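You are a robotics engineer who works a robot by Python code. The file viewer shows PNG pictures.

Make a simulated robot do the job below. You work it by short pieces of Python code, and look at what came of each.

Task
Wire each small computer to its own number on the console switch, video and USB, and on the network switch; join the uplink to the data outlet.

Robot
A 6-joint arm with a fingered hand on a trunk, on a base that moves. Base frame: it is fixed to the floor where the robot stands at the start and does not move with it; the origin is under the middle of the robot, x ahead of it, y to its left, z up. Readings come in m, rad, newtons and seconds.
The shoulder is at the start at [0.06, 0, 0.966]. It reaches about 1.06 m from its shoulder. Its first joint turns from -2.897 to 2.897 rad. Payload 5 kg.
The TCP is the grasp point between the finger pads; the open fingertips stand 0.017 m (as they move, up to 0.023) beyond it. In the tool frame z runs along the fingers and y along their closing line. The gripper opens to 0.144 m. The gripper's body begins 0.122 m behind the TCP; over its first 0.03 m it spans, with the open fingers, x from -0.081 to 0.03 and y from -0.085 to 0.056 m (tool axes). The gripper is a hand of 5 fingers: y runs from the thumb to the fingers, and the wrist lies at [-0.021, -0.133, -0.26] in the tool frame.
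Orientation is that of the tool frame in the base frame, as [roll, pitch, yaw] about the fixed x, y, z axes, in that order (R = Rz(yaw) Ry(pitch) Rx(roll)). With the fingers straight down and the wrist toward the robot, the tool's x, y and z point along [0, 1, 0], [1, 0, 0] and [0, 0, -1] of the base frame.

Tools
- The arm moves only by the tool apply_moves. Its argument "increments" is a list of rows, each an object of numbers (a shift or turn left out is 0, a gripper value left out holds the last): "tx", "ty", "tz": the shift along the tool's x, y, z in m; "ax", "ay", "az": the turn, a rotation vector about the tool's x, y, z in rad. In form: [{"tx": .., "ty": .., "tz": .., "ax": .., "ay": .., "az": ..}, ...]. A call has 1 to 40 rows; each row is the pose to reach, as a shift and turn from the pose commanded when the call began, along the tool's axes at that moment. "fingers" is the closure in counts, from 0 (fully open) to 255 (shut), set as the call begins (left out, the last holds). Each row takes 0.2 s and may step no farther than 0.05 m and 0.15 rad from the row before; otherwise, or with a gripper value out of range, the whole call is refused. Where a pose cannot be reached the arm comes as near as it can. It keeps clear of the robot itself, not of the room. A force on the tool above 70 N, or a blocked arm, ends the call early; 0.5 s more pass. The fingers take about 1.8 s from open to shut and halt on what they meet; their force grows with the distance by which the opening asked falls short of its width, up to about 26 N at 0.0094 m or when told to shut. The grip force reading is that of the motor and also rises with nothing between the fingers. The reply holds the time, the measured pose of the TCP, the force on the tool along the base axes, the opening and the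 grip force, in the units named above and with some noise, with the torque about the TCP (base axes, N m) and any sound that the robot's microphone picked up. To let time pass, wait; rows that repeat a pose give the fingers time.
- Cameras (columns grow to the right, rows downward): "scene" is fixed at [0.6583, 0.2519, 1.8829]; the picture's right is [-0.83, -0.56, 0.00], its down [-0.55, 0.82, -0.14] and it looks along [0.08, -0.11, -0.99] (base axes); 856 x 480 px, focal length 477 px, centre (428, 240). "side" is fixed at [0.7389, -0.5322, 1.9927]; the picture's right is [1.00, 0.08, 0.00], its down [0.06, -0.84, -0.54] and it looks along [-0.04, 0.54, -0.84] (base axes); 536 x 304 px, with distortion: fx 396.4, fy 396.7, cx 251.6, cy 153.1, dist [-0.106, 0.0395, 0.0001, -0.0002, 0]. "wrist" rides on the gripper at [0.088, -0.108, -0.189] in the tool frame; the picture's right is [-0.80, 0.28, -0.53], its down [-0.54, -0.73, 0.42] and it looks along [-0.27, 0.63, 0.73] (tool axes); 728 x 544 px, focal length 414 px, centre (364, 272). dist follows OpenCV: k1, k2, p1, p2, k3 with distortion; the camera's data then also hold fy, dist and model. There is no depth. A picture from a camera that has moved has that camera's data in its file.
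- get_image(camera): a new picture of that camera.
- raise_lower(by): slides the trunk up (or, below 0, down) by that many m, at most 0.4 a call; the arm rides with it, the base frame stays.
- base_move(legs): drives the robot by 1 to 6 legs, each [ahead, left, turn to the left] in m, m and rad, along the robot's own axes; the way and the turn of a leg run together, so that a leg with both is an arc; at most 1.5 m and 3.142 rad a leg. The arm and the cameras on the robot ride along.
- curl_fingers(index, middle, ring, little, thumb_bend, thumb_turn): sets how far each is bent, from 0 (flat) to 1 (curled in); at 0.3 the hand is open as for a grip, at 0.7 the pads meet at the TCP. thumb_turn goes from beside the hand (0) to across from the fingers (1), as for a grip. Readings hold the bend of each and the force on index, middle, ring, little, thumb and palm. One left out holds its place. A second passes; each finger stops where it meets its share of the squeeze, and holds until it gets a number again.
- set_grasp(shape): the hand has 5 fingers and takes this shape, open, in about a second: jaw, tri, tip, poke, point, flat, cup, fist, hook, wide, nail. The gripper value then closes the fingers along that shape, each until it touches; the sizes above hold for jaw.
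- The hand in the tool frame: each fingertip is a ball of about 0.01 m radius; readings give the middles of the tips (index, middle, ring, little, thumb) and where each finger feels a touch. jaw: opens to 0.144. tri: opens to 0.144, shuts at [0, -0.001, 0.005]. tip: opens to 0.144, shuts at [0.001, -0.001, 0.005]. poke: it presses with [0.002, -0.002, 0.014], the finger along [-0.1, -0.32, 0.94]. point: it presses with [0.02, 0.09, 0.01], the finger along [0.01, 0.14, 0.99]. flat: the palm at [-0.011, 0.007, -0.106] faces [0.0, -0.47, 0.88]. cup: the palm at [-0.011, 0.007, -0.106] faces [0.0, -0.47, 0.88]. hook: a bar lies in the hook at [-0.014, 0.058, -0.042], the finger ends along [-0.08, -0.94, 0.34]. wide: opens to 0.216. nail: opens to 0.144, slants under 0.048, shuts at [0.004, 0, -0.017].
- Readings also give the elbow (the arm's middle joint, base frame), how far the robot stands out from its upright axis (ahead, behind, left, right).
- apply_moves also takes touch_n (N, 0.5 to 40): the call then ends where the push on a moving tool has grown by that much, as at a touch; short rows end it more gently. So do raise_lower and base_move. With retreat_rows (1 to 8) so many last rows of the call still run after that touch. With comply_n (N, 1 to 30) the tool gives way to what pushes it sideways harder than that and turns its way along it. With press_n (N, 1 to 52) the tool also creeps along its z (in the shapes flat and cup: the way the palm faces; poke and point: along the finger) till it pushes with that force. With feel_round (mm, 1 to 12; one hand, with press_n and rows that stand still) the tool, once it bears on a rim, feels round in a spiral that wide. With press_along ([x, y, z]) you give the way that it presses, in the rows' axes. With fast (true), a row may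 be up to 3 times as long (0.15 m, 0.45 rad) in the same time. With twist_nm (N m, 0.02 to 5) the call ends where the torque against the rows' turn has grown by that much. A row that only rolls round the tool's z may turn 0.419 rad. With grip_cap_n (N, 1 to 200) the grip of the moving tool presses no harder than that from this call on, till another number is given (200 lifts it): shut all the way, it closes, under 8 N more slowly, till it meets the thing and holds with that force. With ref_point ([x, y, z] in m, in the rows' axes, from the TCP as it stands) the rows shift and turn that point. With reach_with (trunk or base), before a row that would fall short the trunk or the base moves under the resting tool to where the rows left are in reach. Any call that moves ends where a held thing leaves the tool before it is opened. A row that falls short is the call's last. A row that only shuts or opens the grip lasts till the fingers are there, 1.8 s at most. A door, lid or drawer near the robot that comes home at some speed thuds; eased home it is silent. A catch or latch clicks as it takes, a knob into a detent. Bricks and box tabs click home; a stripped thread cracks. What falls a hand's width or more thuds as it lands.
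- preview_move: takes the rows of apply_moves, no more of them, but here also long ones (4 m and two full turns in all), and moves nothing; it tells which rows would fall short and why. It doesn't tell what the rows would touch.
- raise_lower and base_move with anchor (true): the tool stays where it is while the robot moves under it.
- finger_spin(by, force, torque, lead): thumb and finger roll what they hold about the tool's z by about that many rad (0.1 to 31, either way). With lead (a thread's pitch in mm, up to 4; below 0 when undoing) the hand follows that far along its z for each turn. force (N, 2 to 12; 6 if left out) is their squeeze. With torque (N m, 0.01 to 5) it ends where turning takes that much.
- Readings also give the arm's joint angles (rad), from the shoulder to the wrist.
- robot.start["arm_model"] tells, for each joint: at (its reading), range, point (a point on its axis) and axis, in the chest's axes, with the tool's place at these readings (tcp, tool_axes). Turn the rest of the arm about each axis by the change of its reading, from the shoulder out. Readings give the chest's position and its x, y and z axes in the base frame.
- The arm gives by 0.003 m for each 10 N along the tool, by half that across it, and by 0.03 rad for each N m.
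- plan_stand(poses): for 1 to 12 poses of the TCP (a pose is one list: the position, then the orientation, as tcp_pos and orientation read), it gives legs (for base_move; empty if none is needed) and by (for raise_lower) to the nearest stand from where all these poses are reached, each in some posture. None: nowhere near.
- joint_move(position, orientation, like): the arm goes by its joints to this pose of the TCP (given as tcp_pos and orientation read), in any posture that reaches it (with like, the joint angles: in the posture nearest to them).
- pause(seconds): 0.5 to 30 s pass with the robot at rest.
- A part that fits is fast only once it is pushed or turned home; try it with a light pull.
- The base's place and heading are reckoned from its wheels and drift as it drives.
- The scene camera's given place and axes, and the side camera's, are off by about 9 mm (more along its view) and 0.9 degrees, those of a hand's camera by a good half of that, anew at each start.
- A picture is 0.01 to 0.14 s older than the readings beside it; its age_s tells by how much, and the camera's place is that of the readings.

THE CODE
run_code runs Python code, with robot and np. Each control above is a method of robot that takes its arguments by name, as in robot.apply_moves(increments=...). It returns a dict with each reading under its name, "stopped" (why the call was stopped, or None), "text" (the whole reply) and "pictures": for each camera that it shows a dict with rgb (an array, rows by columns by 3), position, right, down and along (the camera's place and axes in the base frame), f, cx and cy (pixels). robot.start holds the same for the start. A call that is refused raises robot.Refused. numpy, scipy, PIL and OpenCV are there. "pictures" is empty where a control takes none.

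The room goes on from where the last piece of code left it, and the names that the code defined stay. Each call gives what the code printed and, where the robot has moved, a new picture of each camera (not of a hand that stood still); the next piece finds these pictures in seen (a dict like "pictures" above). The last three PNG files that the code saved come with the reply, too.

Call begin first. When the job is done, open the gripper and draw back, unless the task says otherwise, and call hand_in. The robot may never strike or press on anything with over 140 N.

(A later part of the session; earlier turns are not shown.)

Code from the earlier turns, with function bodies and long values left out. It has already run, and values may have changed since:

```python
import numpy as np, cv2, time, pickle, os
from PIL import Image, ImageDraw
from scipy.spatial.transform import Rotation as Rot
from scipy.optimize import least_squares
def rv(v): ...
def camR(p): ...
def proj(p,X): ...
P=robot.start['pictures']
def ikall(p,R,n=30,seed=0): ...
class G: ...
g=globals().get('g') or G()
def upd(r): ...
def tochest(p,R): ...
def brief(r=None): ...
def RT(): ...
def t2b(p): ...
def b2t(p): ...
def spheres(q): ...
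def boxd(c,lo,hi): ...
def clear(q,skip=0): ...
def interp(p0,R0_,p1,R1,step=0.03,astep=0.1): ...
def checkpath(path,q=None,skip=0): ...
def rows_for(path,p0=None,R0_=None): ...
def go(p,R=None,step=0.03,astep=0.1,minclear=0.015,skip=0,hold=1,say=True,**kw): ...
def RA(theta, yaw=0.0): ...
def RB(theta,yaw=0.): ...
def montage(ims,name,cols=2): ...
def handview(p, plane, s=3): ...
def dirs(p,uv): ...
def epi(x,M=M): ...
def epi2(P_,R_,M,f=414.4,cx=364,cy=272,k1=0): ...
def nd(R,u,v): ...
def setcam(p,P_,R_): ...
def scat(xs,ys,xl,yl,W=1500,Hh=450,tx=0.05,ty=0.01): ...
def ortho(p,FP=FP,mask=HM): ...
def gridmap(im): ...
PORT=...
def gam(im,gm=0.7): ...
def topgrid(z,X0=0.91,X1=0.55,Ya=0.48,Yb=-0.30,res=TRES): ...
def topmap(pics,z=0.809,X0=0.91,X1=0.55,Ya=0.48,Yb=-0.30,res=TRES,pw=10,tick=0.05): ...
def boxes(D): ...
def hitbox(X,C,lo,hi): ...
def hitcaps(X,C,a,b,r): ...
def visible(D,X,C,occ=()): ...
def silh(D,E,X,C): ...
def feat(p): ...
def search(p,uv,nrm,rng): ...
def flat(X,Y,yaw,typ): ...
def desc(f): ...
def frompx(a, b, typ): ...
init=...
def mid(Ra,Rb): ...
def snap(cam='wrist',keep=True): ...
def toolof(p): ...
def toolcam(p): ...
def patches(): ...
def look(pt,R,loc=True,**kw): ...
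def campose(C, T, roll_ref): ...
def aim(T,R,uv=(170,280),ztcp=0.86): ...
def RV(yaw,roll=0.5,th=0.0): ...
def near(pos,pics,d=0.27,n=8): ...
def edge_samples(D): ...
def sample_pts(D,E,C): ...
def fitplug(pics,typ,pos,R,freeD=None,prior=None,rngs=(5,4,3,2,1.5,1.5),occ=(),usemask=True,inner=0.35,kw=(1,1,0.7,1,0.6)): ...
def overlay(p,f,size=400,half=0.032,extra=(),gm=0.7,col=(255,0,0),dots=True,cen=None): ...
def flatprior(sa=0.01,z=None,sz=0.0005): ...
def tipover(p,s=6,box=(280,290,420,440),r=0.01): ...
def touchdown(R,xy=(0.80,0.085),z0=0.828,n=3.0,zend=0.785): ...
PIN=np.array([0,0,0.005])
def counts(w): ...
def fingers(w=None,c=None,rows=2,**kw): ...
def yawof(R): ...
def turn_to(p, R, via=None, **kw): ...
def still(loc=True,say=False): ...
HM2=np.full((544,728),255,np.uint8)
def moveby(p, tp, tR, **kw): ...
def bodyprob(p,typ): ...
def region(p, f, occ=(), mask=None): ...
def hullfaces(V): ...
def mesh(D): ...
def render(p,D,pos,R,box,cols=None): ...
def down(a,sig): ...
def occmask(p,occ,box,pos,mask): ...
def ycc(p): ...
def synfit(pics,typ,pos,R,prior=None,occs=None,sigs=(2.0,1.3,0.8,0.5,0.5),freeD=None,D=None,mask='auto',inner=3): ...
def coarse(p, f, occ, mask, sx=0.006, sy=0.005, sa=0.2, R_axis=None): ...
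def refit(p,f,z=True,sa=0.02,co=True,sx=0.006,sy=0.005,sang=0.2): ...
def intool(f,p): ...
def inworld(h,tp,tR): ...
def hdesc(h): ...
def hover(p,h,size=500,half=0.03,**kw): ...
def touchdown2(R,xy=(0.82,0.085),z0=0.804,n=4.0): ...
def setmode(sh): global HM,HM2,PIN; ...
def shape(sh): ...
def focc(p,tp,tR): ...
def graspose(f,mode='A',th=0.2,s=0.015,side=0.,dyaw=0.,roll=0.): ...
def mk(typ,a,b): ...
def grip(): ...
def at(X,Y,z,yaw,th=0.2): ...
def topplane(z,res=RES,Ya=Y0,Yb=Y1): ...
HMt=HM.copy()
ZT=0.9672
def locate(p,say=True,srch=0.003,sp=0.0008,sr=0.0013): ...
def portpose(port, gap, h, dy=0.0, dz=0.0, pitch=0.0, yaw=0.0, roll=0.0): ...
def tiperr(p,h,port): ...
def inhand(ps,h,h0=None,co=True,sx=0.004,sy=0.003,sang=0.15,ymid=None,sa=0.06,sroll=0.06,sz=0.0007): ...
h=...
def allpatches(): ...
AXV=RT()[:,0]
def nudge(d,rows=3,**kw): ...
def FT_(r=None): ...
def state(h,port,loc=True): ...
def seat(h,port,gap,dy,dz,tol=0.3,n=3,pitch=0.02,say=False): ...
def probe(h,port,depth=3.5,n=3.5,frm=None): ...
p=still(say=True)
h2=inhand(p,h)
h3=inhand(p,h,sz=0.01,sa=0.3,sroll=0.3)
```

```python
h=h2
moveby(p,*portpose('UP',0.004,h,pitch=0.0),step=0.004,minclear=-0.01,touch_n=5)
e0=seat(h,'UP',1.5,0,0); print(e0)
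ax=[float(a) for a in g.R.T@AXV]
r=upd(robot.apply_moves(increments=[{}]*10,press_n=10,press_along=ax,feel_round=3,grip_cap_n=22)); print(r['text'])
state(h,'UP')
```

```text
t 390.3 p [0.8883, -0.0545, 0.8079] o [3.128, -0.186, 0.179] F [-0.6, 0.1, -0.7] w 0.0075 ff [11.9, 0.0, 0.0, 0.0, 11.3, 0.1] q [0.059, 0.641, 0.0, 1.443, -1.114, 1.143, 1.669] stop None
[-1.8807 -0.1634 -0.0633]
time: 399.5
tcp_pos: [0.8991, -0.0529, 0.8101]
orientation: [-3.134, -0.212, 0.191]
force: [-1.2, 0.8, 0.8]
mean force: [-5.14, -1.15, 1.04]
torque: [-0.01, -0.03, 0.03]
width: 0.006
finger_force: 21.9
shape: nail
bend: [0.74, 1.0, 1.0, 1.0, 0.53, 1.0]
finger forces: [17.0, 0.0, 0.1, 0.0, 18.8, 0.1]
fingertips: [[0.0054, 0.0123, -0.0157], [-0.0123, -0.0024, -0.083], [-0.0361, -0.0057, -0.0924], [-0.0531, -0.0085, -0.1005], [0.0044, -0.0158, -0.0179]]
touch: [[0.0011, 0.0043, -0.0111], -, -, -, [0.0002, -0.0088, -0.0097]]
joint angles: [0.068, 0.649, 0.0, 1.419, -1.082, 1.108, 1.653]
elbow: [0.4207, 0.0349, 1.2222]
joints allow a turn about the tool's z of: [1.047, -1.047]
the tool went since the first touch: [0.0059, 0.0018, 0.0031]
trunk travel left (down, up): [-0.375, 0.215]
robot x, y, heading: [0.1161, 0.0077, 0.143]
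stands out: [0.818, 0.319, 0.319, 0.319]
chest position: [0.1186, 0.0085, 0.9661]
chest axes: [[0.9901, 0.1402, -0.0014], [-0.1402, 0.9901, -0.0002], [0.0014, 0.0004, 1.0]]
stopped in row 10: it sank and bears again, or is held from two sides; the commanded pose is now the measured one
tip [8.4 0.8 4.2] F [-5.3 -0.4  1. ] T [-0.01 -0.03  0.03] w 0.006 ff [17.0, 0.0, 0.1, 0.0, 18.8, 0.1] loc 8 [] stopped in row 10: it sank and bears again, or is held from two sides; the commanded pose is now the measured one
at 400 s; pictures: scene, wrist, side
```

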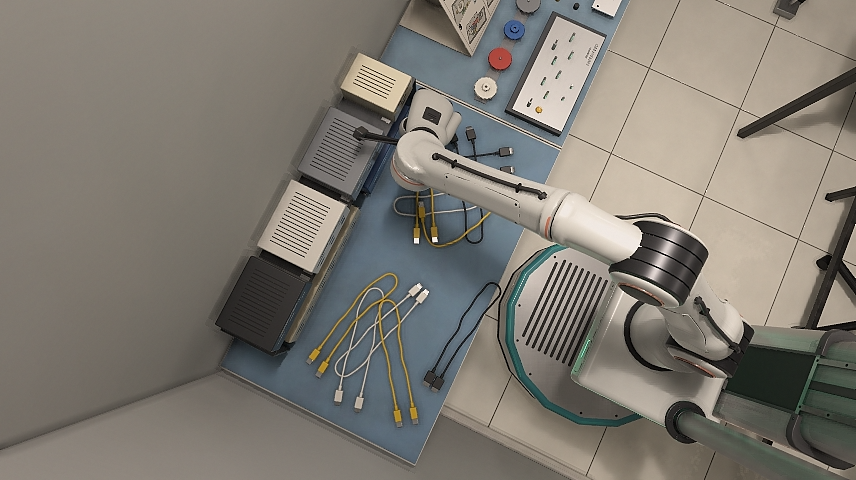

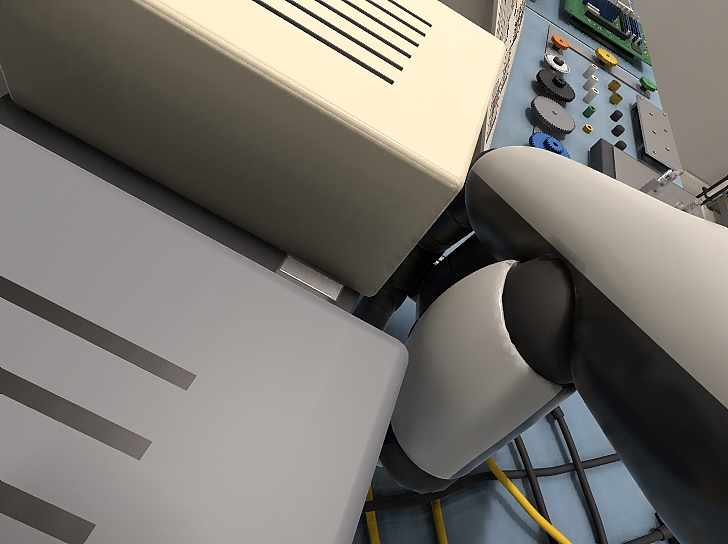

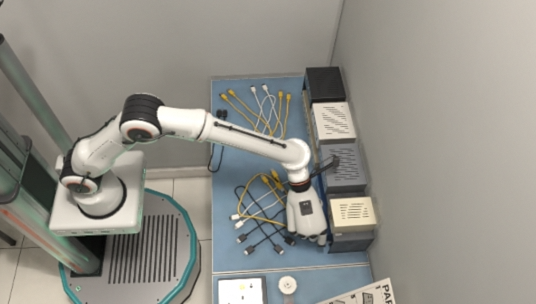

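```python
for d in ([0,0,0],[0,0.0012,0],[0,-0.0024,0],[0,0.0012,0],[0,0,-0.0012],[0,0,-0.0012]):
    nudge(d); print(d,end=' '); state(h,'UP')
for k in range(5):
    nudge([0.001,0,0]); e=state(h,'UP')
    if FT_()[0]<-11: break
print(grip())
```

```text
[0, 0, 0] tip [8.2 0.8 4.2] F [-1.2  0.4  0.6] T [ 0.04 -0.05  0.01] w 0.006 ff [17.0, 0.0, 0.0, 0.1, 18.7, 0.1] loc 8 [] 
[0, 0.0012, 0] tip [8.1 1.4 4.3] F [-1.3 -0.4  0.3] T [ 0.04 -0.05 -0.01] w 0.0059 ff [17.9, 0.0, 0.0, 0.0, 18.2, 0.1] loc 8 [] 
[0, -0.0024, 0] tip [8.2 0.4 4.5] F [-1.8  2.3  0.7] T [ 0.02 -0.03  0.05] w 0.0059 ff [16.5, 0.0, 0.1, 0.0, 20.2, 0.1] loc 8 [] 
[0, 0.0012, 0] tip [8.2 0.6 4.4] F [-4.2  1.1  2.3] T [ 0.02 -0.08  0.01] w 0.0059 ff [17.6, 0.1, 0.0, 0.1, 20.1, 0.0] loc 8 [] 
[0, 0, -0.0012] tip [8.1 0.7 4.3] F [-1.9  1.1  1.8] T [ 0.01 -0.03  0.03] w 0.0059 ff [17.9, 0.0, 0.0, 0.1, 19.9, 0.0] loc 8 [] 
[0, 0, -0.0012] tip [8.  0.7 4. ] F [-1.   1.   3.4] T [ 0.06 -0.03  0.06] w 0.006 ff [18.2, 0.0, 0.0, 0.0, 20.8, 0.0] loc 8 [] 
tip [8.3 0.3 3.6] F [-5.   1.9  4.6] T [ 0.06 -0.01  0.05] w 0.0061 ff [18.7, 0.0, 0.0, 0.1, 22.2, 0.0] loc 8 [] 
tip [8.5 0.  3.2] F [-7.9  1.6  4.9] T [ 0.05 -0.14  0.05] w 0.0063 ff [19.3, 0.0, 0.0, 0.0, 23.0, 0.0] loc 8 [] 
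tip [ 8.7 -0.2  3. ] F [-10.    1.    5.1] T [ 0.04 -0.12  0.01] w 0.0064 ff [20.0, 0.1, 0.0, 0.0, 23.2, 0.0] loc 8 [] 
tip [ 9.3 -0.1  3.2] F [-10.9   0.4   5.1] T [ 0.03 -0.17  0.01] w 0.0068 ff [20.3, 0.0, 0.1, 0.0, 23.0, 0.0] loc 8 [] 
tip [ 9.5 -0.2  3.1] F [-11.9   0.4   6. ] T [ 0.05 -0.17 -0.02] w 0.007 ff [20.4, 0.0, 0.0, 0.0, 22.8, 0.1] loc 8 [] 
w 0.007 ff 22.6/[20.4, 0.0, 0.0, 0.0, 22.8, 0.1] tips [0.0054, 0.0123, -0.0157] [0.003, -0.0155, -0.0183] touch [[0.0013, 0.0051, -0.0102], None, None, None, [0.0, -0.0092, -0.0093]] F [-11.88, -1.33, 6.03]
at 408 s; pictures: scene, wrist, side
```

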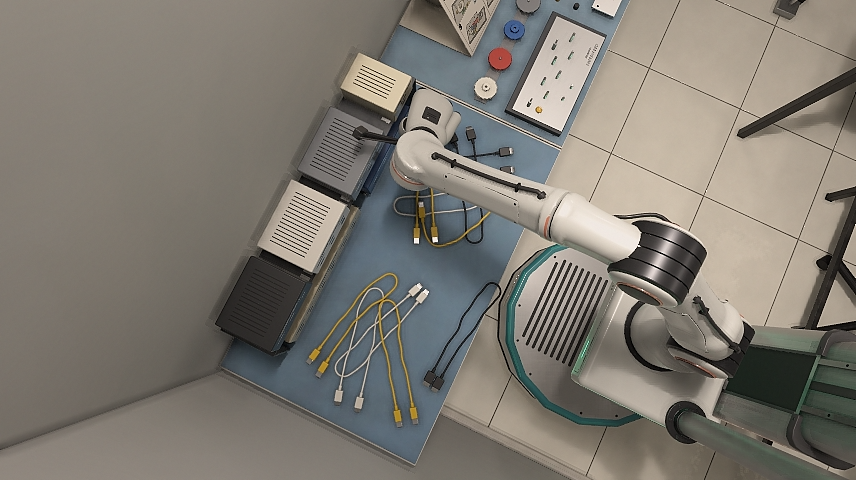

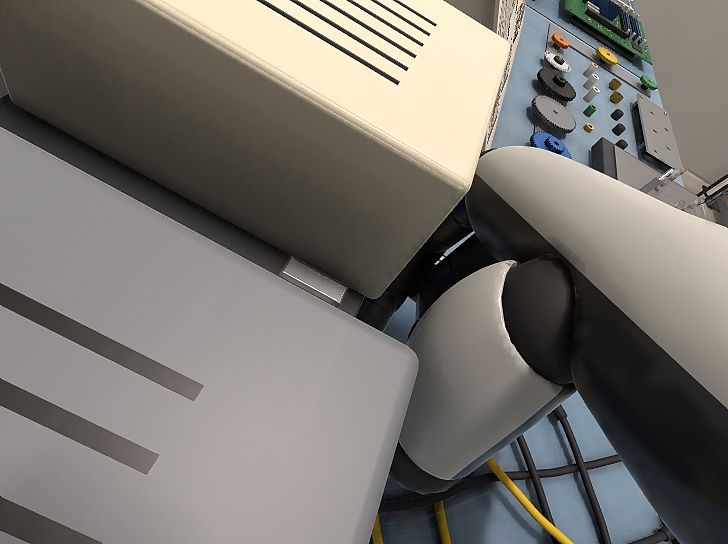

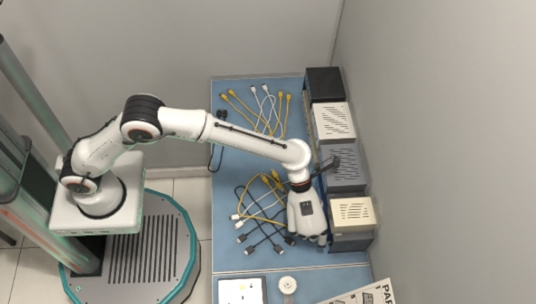

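```python
nudge([-0.003,0,0.0015]); state(h,'UP')
fingers(0.024,rows=3); print(grip())
nudge([0,0,0.004]); go(g.p-AXV*0.03+[0,0,0.02],step=0.005,minclear=-0.02)
go(t2b((0.80,-0.19,0.86)),RA(0.3,0.5),minclear=0.0)
p=still(say=True)
def portplug(port,typ,depth=None):
    D=g.DIM[typ]; return dict(pos=t2b((0.9-(0 if depth is None else D[3]-depth),*PORT[port])),R=RT(),typ=typ,D=D)
f=portplug('UP','Y',7e-3)
p2=look((0.78,-0.21,0.87),RA(0.0,1.3),minclear=0.0)
montage([overlay(q,f,700,0.04,dots=False) for q in (p,p2)],'a.png')
```

```text
tip [9.5 0.  3.5] F [-7.2 -0.2  3.2] T [ 0.03 -0.08 -0.01] w 0.0067 ff [19.9, 0.0, 0.0, 0.0, 21.3, 0.1] loc 8 [] 
w 0.0248 ff 0.2/[0.0, 0.0, 0.0, 0.0, 0.1, 0.1] tips [0.0032, 0.0224, -0.0145] [0.0041, -0.024, -0.0167] touch None F [-0.39, 0.45, 0.31]
t 413.8 p [0.8739, -0.0586, 0.8351] o [-3.137, -0.212, 0.192] F [-0.6, -0.1, -0.2] w 0.0248 ff [0.0, 0.0, 0.0, 0.1, 0.0, 0.1] q [0.073, 0.548, 0.0, 1.518, -1.082, 1.107, 1.651] stop None
t 415.3 p [0.8199, -0.0702, 0.859] o [3.137, -0.297, 0.649] F [-0.8, 1.0, 0.6] w 0.0248 ff [0.1, 0.0, 0.0, 0.0, 0.0, 0.1] q [0.218, 0.243, 0.0, 1.925, -0.901, 0.508, 1.438] stop None
locate (15, 0.36, array([ 0.2,  0.6, -0.2, -0.5,  0. ,  0.4]))
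locate (15, 0.25, array([ 0.7,  0.3,  0.1, -0.1, -0.6, -0. ]))
at 419 s; pictures: scene, wrist, side, a.png
```

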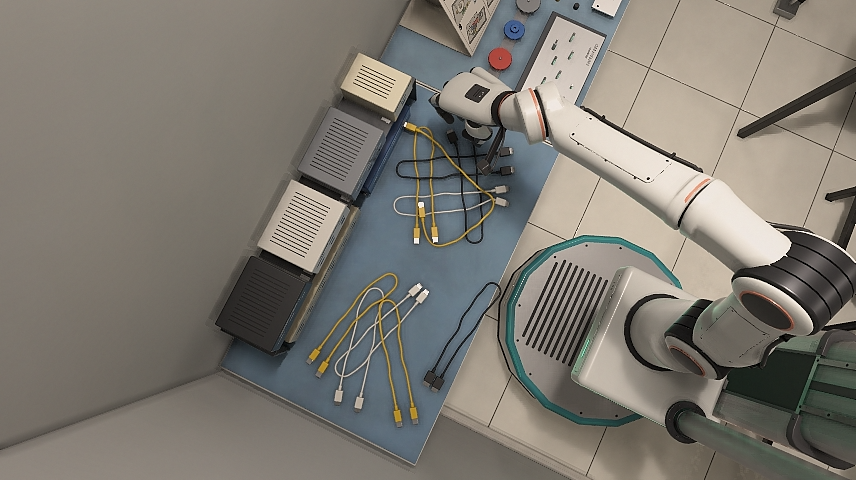

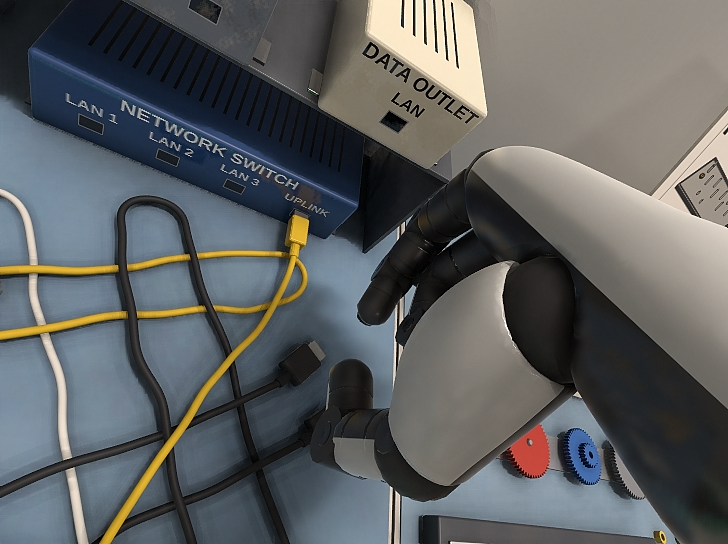

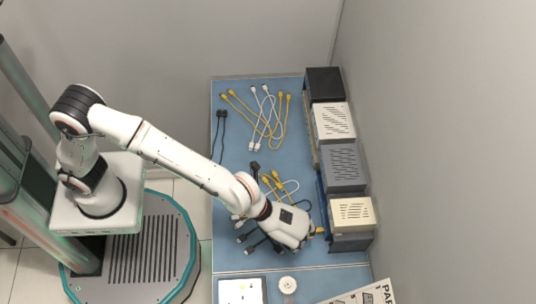

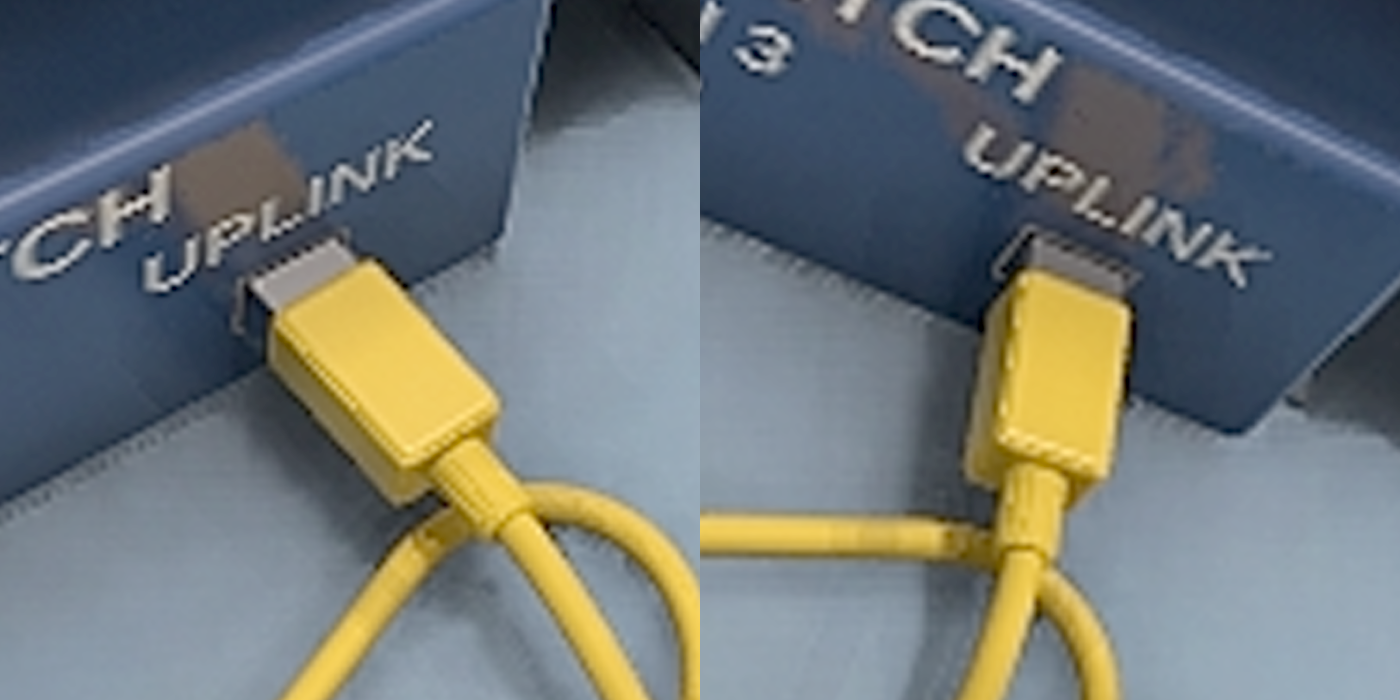

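```python
def portplug(port,typ,gap=0.0):
    D=g.DIM[typ].copy(); D[3]=max(gap,0.0012); D[8]=0.0004; D[9]=D[10]=0.0001
    return dict(pos=t2b((0.9-gap,*PORT[port])),R=RT(),typ=typ,D=D)
def plugged(ps,port,typ,gap=None,say=True):
    ps=ps if isinstance(ps,list) else [ps]; occs=[focc(q,*toolof(q)) for q in ps]
    if gap is None:
        sc=[]
        for gp in np.arange(0,g.DIM[typ][3],0.001):
            f=portplug(port,typ,gp); sc.append((sum(region(q,f,o,HM2) for q,o in zip(ps,occs)),gp))
        gap=max(sc)[1]
    f=portplug(port,typ,gap); m=t2b((0.9,*PORT[port]))
    def pr(pn,Rn):
        d=Rn.T@(m-pn); return np.r_[d[1]/0.0005,d[2]/0.0005,Rot.from_matrix(RT().T@Rn).as_rotvec()/0.06]
    for it in range(2):
        f=synfit(ps,typ,f['pos'],f['R'],prior=pr,occs=occs,sigs=(1.0,0.6),D=portplug(port,typ,gap)['D']); gap=0.9-b2t(f['pos'])[0]
    f['gap']=gap
    if say: print(port,'gap %.1f mm'%(gap*1000),'off',((b2t(f['pos'])[1:]-PORT[port])*1000).round(1),'ypr',Rot.from_matrix(RT().T@f['R']).as_euler('ZYX',degrees=True).round(1),'rms %.2f'%f['rms'])
    return f
f=plugged([p,p2],'UP','Y'); ims=[overlay(q,f,500,0.03) for q in (p,p2)]
shape('tip'); fingers(0.026,grip_cap_n=200)
R=RA(0.5,0.0); c=t2b((0.9-f['gap']-0.016,PORT['UP'][0],PORT['UP'][1]+0.0005)); tp=c-R@PIN
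go(tp+[0,0,0.03]-AXV*0.015,R,minclear=0.0); go(tp+[0,0,0.012],R,minclear=-0.005,step=0.01); go(tp,R,step=0.003,minclear=-0.01,touch_n=4)
p=still(say=True); a,A=toolof(p); print((RT().T@(a+A@PIN-c)*1000).round(1)); ims.append(overlay(p,f,500,0.04))
montage(ims,'a.png',3)
```

```text
UP gap 4.4 mm off [-0.4 -0.2] ypr [ 2.1 -0.7  0.1] rms 0.40
t 425.4 p [0.8797, -0.0553, 0.853] o [-3.141, -0.499, 0.145] F [-0.4, -0.5, 0.7] w 0.0252 ff [0.0, 0.0, 0.1, 0.0, 0.0, 0.0] q [0.066, 0.426, 0.0, 1.747, -1.262, 0.846, 2.18] stop None
t 426.4 p [0.8958, -0.0529, 0.8362] o [-3.141, -0.498, 0.145] F [-1.2, -0.4, 0.0] w 0.0252 ff [0.0, 0.1, 0.0, 0.0, 0.1, 0.1] q [0.063, 0.489, 0.0, 1.695, -1.271, 0.841, 2.196] stop None
t 427.7 p [0.8967, -0.0507, 0.8246] o [3.141, -0.501, 0.146] F [0.6, -0.4, 0.7] w 0.0252 ff [0.0, 0.0, 0.1, 0.1, 0.0, 0.0] q [0.059, 0.504, 0.0, 1.703, -1.293, 0.829, 2.236] stop None
locate (14, 0.52, array([-0.1,  0.1, -0.4,  0.4, -0.5, -0.2]))
[ 0.5  1.9 -0. ]
at 428 s; pictures: scene, wrist, side, a.png
```

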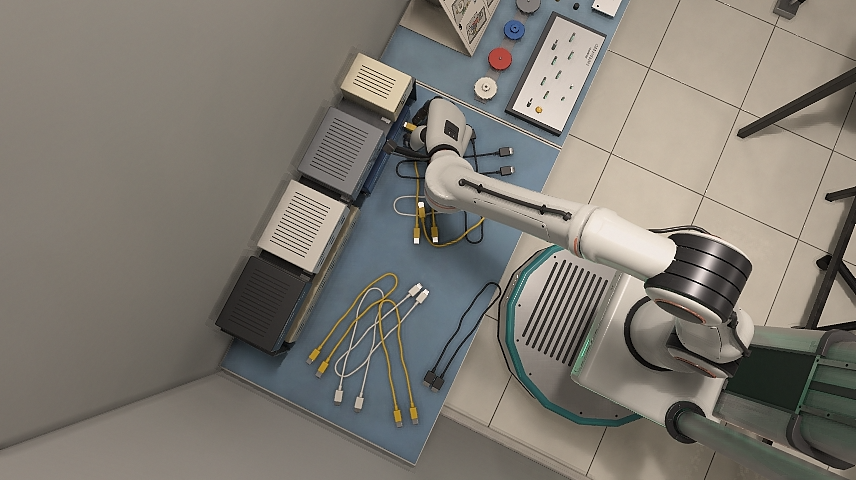

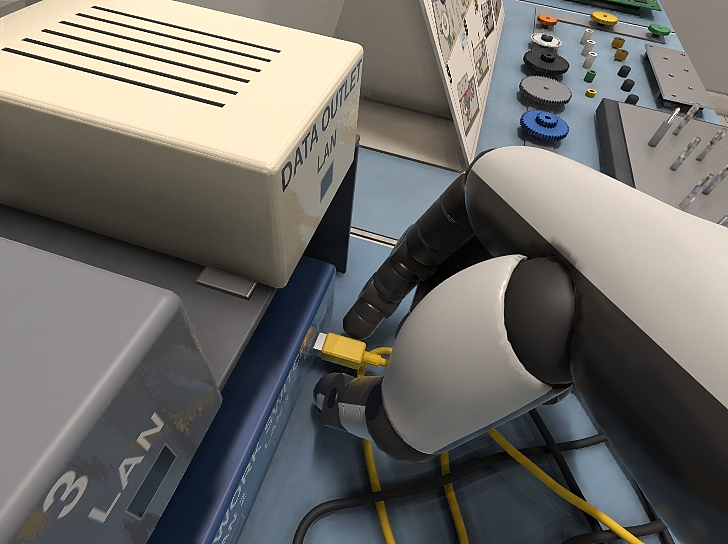

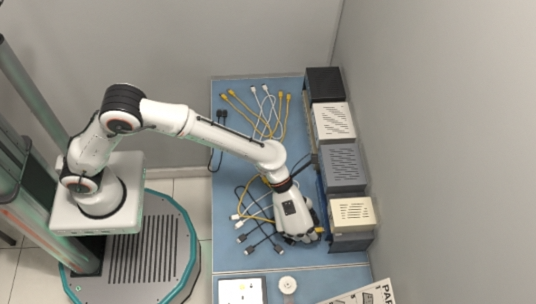

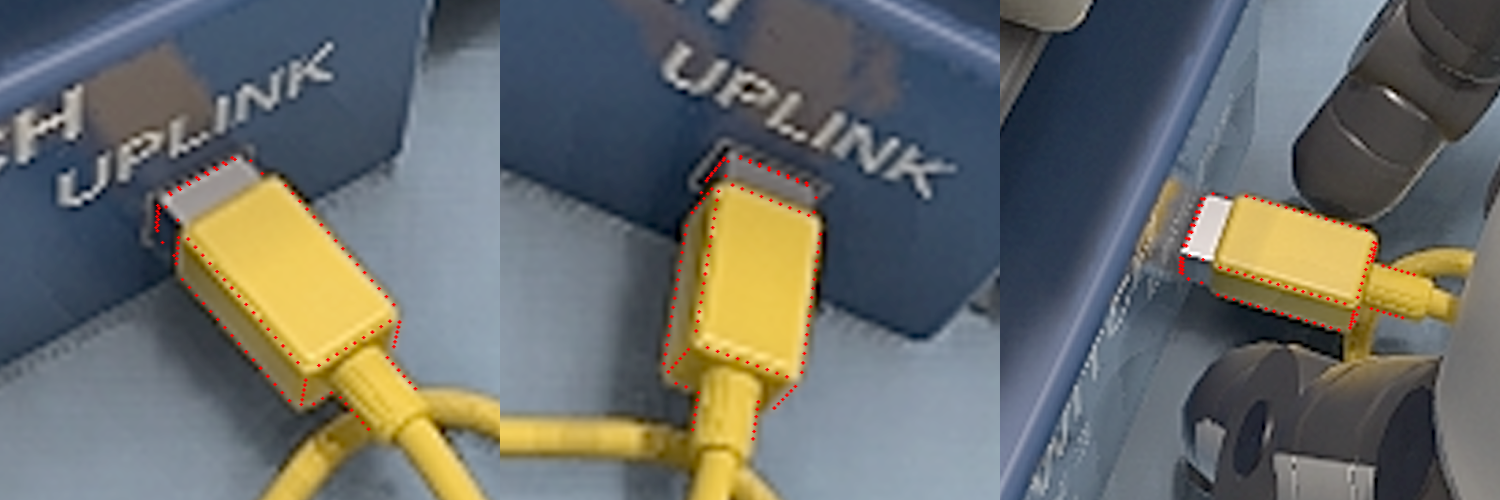

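```python
def snd(r=None):
    r=r or g.r; known=('time','tcp_pos','orientation','force','mean force','torque','width','finger_force','shape','bend','finger forces','fingertips','touch','joint angles','elbow','joints allow','trunk travel','robot x','stands out','chest ')
    return [l for l in r['text'].split('\n') if not l.startswith(known)]
nudge([0,-0.0022,0])
fingers(c=255,rows=5,grip_cap_n=20); print(grip())
ims=[]
for k in range(12):
    nudge([0.001,0,0]); p=snap(keep=False); locate(p,say=False); a,A=toolof(p)
    f=plugged(p,'UP','Y',gap=f['gap'],say=False); print('hand',(RT().T@(a+A@PIN-c)*1000).round(1),'gap %.1f'%(f['gap']*1000),'F',FT_().round(1),g.r['finger forces'],snd())
    if FT_()[0]<-18 or snd(): break
Image.fromarray(overlay(p,f,600,0.035)).save('a.png')
```

```text
w 0.0115 ff 20.0/[17.6, 0.0, 0.0, 0.0, 17.3, 0.0] tips [0.0007, 0.0147, 0.0046] [0.0002, -0.0145, 0.0034] touch [[0.0022, 0.0083, 0.0053], None, None, None, [-0.0004, -0.0069, 0.004]] F [0.27, -0.12, 0.16]
hand [ 1.4  0.  -0.1] gap 4.8 F [-1.8 -0.3  0.1] [17.9, 0.0, 0.1, 0.0, 17.8, 0.0] []
hand [ 1.5  0.  -0.1] gap 4.8 F [-2.8 -0.   0. ] [18.1, 0.1, 0.0, 0.0, 17.9, 0.0] []
hand [ 1.8  0.1 -0.1] gap 4.8 F [-4.5  0.1  0.4] [18.4, 0.0, 0.0, 0.0, 17.8, 0.0] []
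hand [ 2.4 -0.3 -0.2] gap 4.8 F [-7.7 -0.2  0.1] [18.3, 0.0, 0.0, 0.0, 18.2, 0.1] []
hand [ 3.  -0.4  0.4] gap 4.5 F [-9.9 -0.7 -0.1] [18.2, 0.0, 0.0, 0.0, 18.2, 0.0] []
hand [ 3.  -0.5  0.1] gap 4.4 F [-11.2  -0.3   0.4] [18.1, 0.0, 0.1, 0.1, 18.5, 0.0] []
hand [ 4.8 -0.4  0.1] gap 3.0 F [-11.4   1.1   0.7] [17.4, 0.0, 0.1, 0.1, 19.0, 0.1] []
hand [ 5.1 -0.3  0.5] gap 2.3 F [-11.2   0.   -0.4] [17.7, 0.0, 0.0, 0.1, 19.0, 0.0] []
hand [ 6.5 -0.1  0.3] gap 1.6 F [-11.2   1.6  -0.5] [17.8, 0.0, 0.0, 0.1, 18.7, 0.0] ['heard: snap']
at 438 s; pictures: scene, wrist, side, a.png
```

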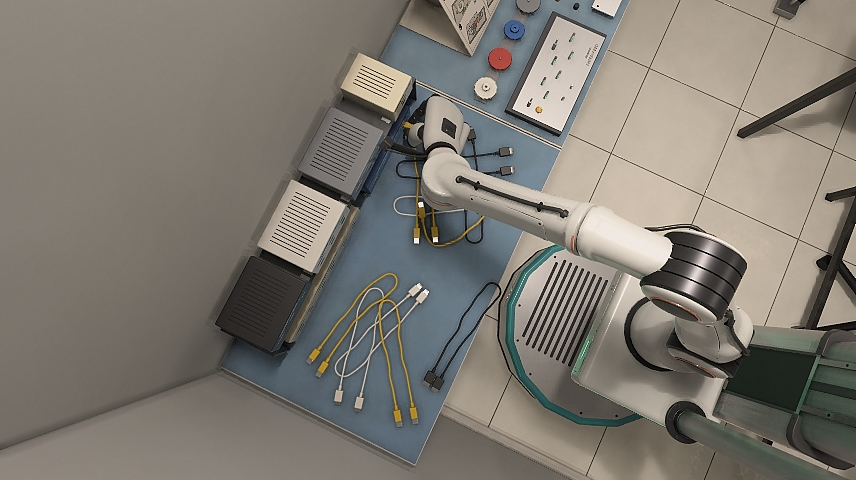

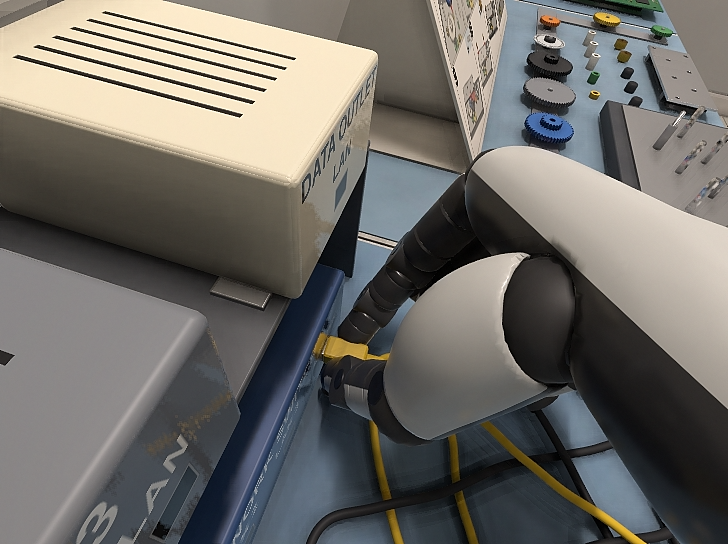

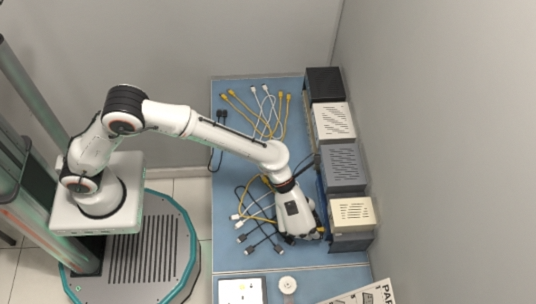

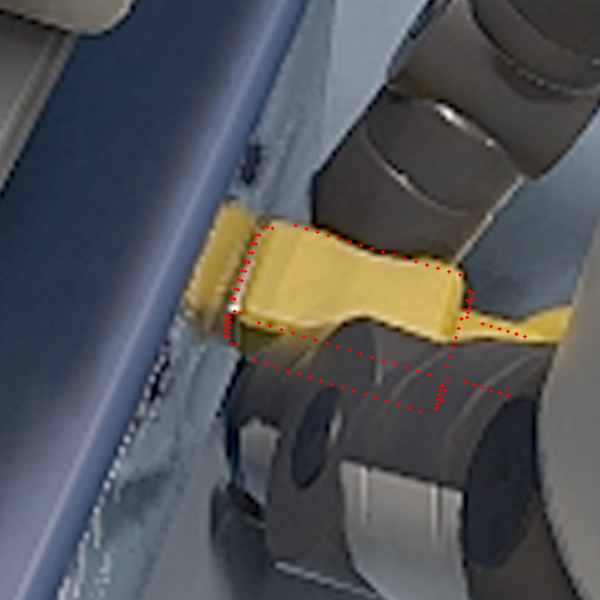

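```python
def rd(f,port,typ,c):
    p=snap(keep=False); locate(p,say=False); a,A=toolof(p); g.lastp=p
    f=plugged(p,port,typ,gap=f['gap'],say=False); print('hand',(RT().T@(a+A@PIN-c)*1000).round(1),'gap %.1f'%(f['gap']*1000),'F',FT_().round(1),g.r['finger forces'],snd()); return f
for k in range(6):
    nudge([0.001,0,0]); f=rd(f,'UP','Y',c)
    if FT_()[0]<-16: break
for k in range(10):
    nudge([-0.0015,0,0]); f=rd(f,'UP','Y',c)
    if FT_()[0]>2.0: break
nudge([0.001,0,0]); fingers(0.024,rows=3)
go(g.p+[0,0,0.03]-AXV*0.02,step=0.006,minclear=-0.02)
p=still(); f=plugged(p,'UP','Y'); Image.fromarray(overlay(p,f,600,0.035,dots=False)).save('a.png')
```

```text
hand [ 6.7 -0.2  0.3] gap 0.6 F [-13.3   1.8  -0.3] [17.1, 0.0, 0.1, 0.1, 19.5, 0.0] []
hand [ 7.  -0.2  0.3] gap 0.4 F [-14.9   1.3  -0.3] [17.3, 0.0, 0.0, 0.0, 19.6, 0.1] []
hand [ 7.3 -0.4  0.3] gap 0.4 F [-16.3   3.    0.4] [16.6, 0.1, 0.1, 0.0, 20.4, 0.1] []
hand [ 7.  -0.3  0.1] gap 0.4 F [-14.5   2.3   0.3] [16.9, 0.1, 0.0, 0.0, 20.1, 0.0] []
hand [ 6.6 -0.1  0.3] gap 0.4 F [-11.2   1.   -1.1] [17.3, 0.1, 0.1, 0.0, 19.0, 0.0] []
hand [6.4 0.  0.3] gap 0.4 F [-10.1   0.8  -1.3] [17.5, 0.1, 0.1, 0.1, 18.7, 0.1] []
hand [5.8 0.3 0. ] gap 0.5 F [-5.7  0.3 -0. ] [17.7, 0.0, 0.1, 0.0, 18.3, 0.1] []
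hand [5.5 0.6 0.3] gap 0.4 F [-4.3 -0.1 -1.1] [17.4, 0.1, 0.0, 0.0, 17.7, 0.0] []
hand [5.1 0.6 0.2] gap 0.2 F [ 0.2  1.1 -2. ] [16.5, 0.0, 0.0, 0.0, 18.2, 0.1] []
hand [4.7 0.7 0.4] gap 0.2 F [ 3.   1.4 -3. ] [16.9, 0.1, 0.0, 0.1, 17.8, 0.1] []
t 449.1 p [0.8804, -0.0548, 0.8541] o [-3.14, -0.5, 0.147] F [-0.3, 0.9, 0.1] w 0.0251 ff [0.1, 0.0, 0.1, 0.0, 0.0, 0.0] q [0.066, 0.424, 0.0, 1.745, -1.258, 0.846, 2.173] stop None
UP gap 0.2 mm off [-0.1 -0.2] ypr [ 0.6 -1.6  2.4] rms 0.34
at 450 s; pictures: scene, wrist, side, a.png
```

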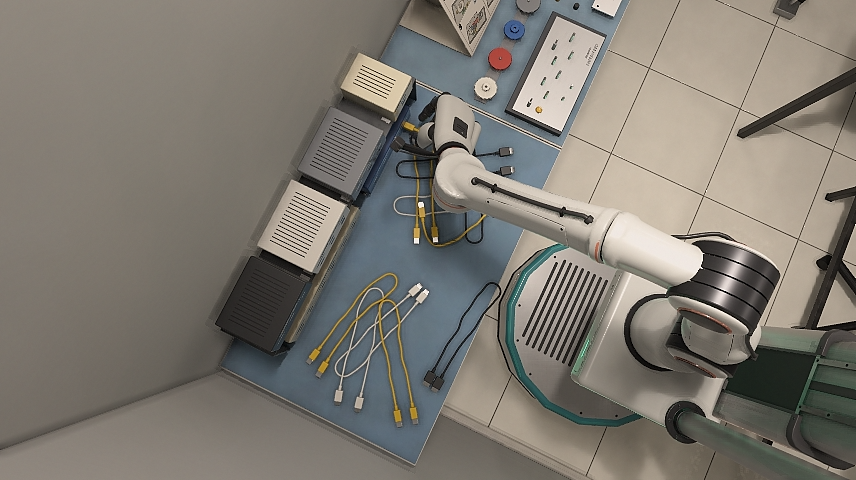

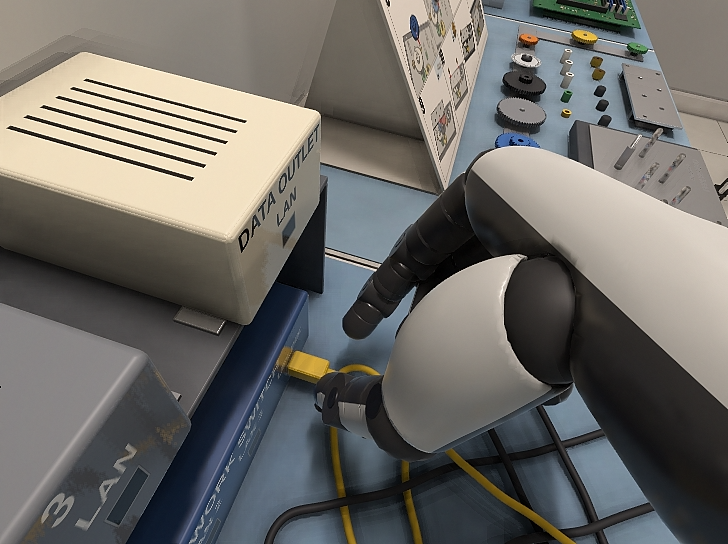

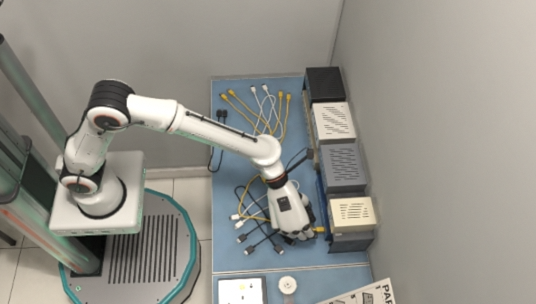

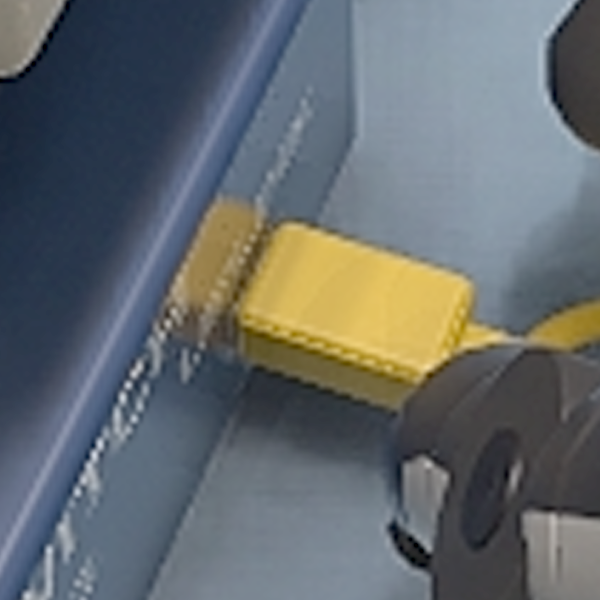

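```python
sc0=dict(P['scene'])
cs={'Y1a':(651,609),'Y1b':(696,606),'Y2a':(768,653),'Y2b':(808,676),'K1a':(916,365),'K1b':(919,422),'K2a':(757,322),'K2b':(811,312),'W1b':(903,478),'W1a':(908,522),'W2a':(630,773),'W2b':(667,800),'Y3a':(345,972),'Y3b':(370,1010),'W3a':(415,1098),'W3b':(477,1119),'Y4a':(594,1158),'Y4b':(640,1150),'K3a':(690,1040),'K3b':(714,1057)}
XW=[];UV=[]
for k,(u,v) in cs.items():
    pos,R=frompx(*init[k],k[0]); XW.append(pos-R[:,0]*0.012+[0,0,0.002]); UV.append((200+u/3-0.5,30+v/3-0.5))
for (x,y),(u,v) in {(0.9248,0.1821):(323,683),(0.9995,0.1821):(209,631),(0.9248,0.0781):(390,533),(0.9995,0.0781):(286,486),(0.9248,0.0171):(437,449),(0.9995,0.0171):(329,403),(0.9248,-0.0869):(504,308),(0.9995,-0.0869):(402,264),(0.9248,-0.17):(562,206),(0.9995,-0.17):(459,158),(0.9248,-0.21):(587,151),(0.9995,-0.21):(485,105)}.items():
    XW.append(t2b((x,y,ZT))); UV.append((200+u/3-0.5,30+v/3-0.5))
XW=np.array(XW);UV=np.array(UV)
def rs(x):
    q=dict(sc0); q['position']=sc0['position']+x[:3]; q['right'],q['down'],q['along']=(rv(x[3:])@camR(sc0)).T; q['cx']=427.5;q['cy']=239.5; rs.q=q
    return np.r_[(proj(q,XW)-UV).ravel(),x[:3]/0.02,x[3:]/0.03]
s=least_squares(rs,np.zeros(6),loss='soft_l1',x_scale=1e-3); rs(s.x); print(s.x,np.abs(s.fun[:-6]).reshape(-1,2).max(1).round(1))
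g.fixed={'scene':{k:rs.q[k] for k in ('position','right','down','along','cx','cy')}}
def park():
    if b2t(g.p)[2]<0.93: go(g.p+[0,0,0.94-g.p[2]]-AXV*max(0,b2t(g.p)[0]-0.82),minclear=-0.02,say=False)
    turn_to(t2b((0.56,-0.2,1.08)),RA(0.0,1.9),say=False)
def overview(name='a.png',z=0.807):
    p=snap('scene'); im=topmap([p],z=z); Image.fromarray(im).save(name); return p
park(); overview()
```

```text
[-0.0068 -0.0031 -0.0146  0.0105  0.0068  0.0043] [0.1 0.5 0.1 1.1 0.7 0.3 1.6 1.2 0.6 0.7 0.8 1.4 0.2 0.3 0.7 0.9 0.7 0.6 0.5 0.8 3.2 0.3 0.8 0.1 1.6 0.2 1.1 0.3 1.4 1.  0.4 0.8]
at 457 s; pictures: scene, wrist, side, a.png
```

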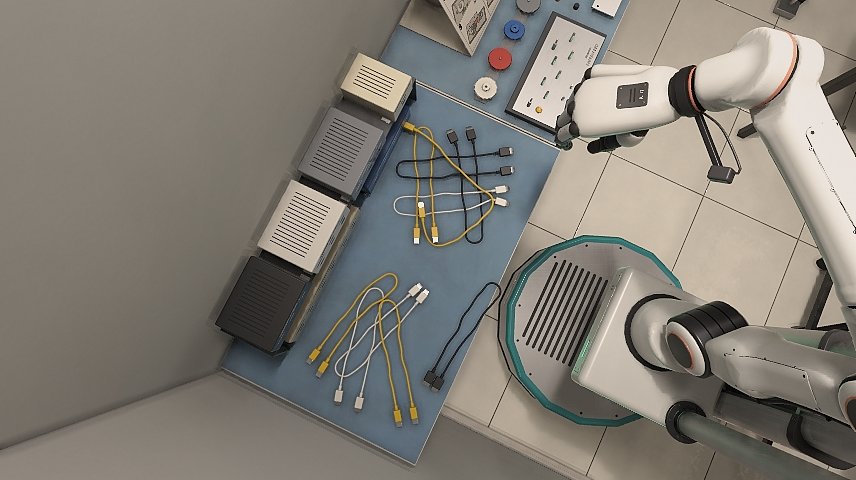

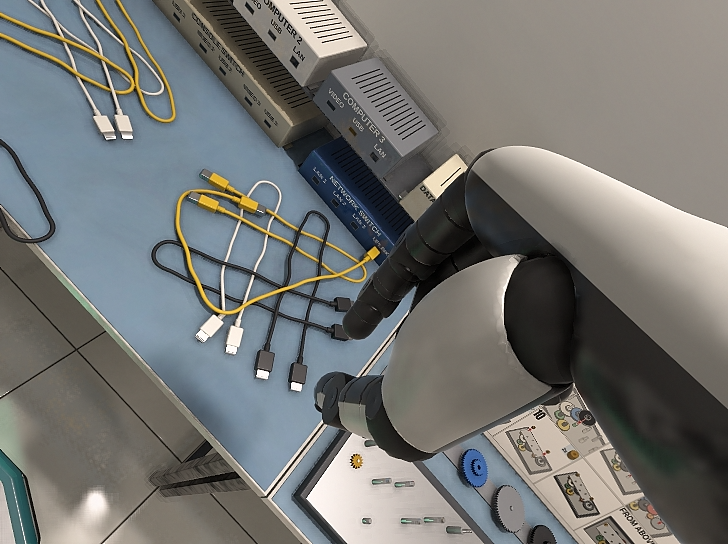

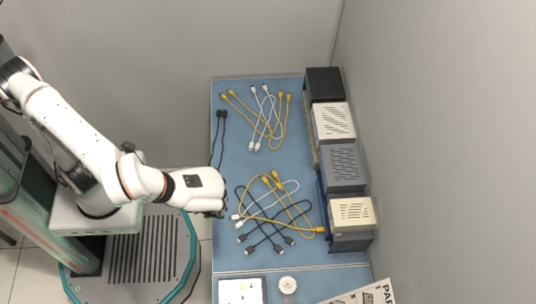

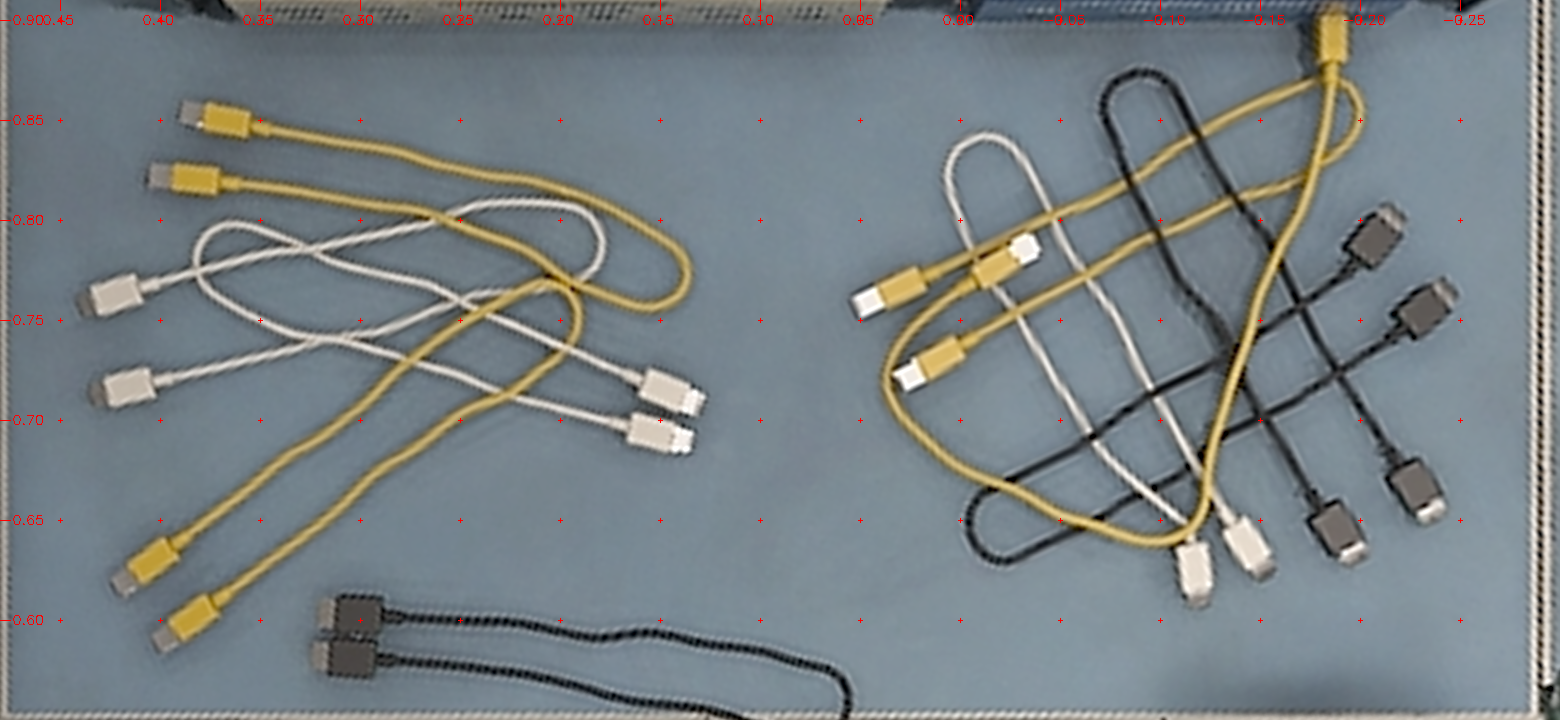

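```python
cand=[]
for p in g.pics[g.cal0:]:
    if p['cam']!='wrist': continue
    L=t2b([(1.04,0.49,z) for z in np.linspace(0.82,1.2,20)]); uv=proj(p,L); ok=((L-p['position'])@p['along']>0.05)&(uv[:,0]>2)&(uv[:,0]<725)&(uv[:,1]>2)&(uv[:,1]<541)
    ok[ok]=HMt[uv[ok,1].astype(int),uv[ok,0].astype(int)]>0
    if ok.sum()>=6: cand.append(p); print(p['id'],ok.sum(),b2t(p['position']),p.get('loc'))
ims=[]
for p in cand[:6]:
    YY,ZZ=np.meshgrid(np.arange(0.56,0.40,-0.0005),np.arange(1.15,0.78,-0.0005)); im,ok,v,d=ortho(p,t2b(np.stack([np.full_like(YY,1.04),YY,ZZ],-1)),HMt); im=gam(im*ok[...,None],0.8).copy()
    for y in np.arange(0.54,0.41,-0.02): x=int((0.56-y)/0.0005); cv2.line(im,(x,0),(x,20),(255,0,0)); cv2.putText(im,'%d'%round(y*100),(x-8,35),0,0.45,(255,0,0))
    ims.append(im)
montage(ims,'a.png',6)
```

```text
17 8 [0.5988 0.268  1.0758] None
24 20 [0.5623 0.2619 1.1052] None
36 15 [0.5718 0.1089 0.9813] (7, 0.08, array([ 0.3,  0. , -0.4, -0.6,  0. , -0.2]))
46 6 [0.483  0.293  1.0101] (9, 0.08, array([ 0.6, -0.2, -0.4,  0.5,  0.2,  0.4]))
at 457 s; pictures: a.png
```

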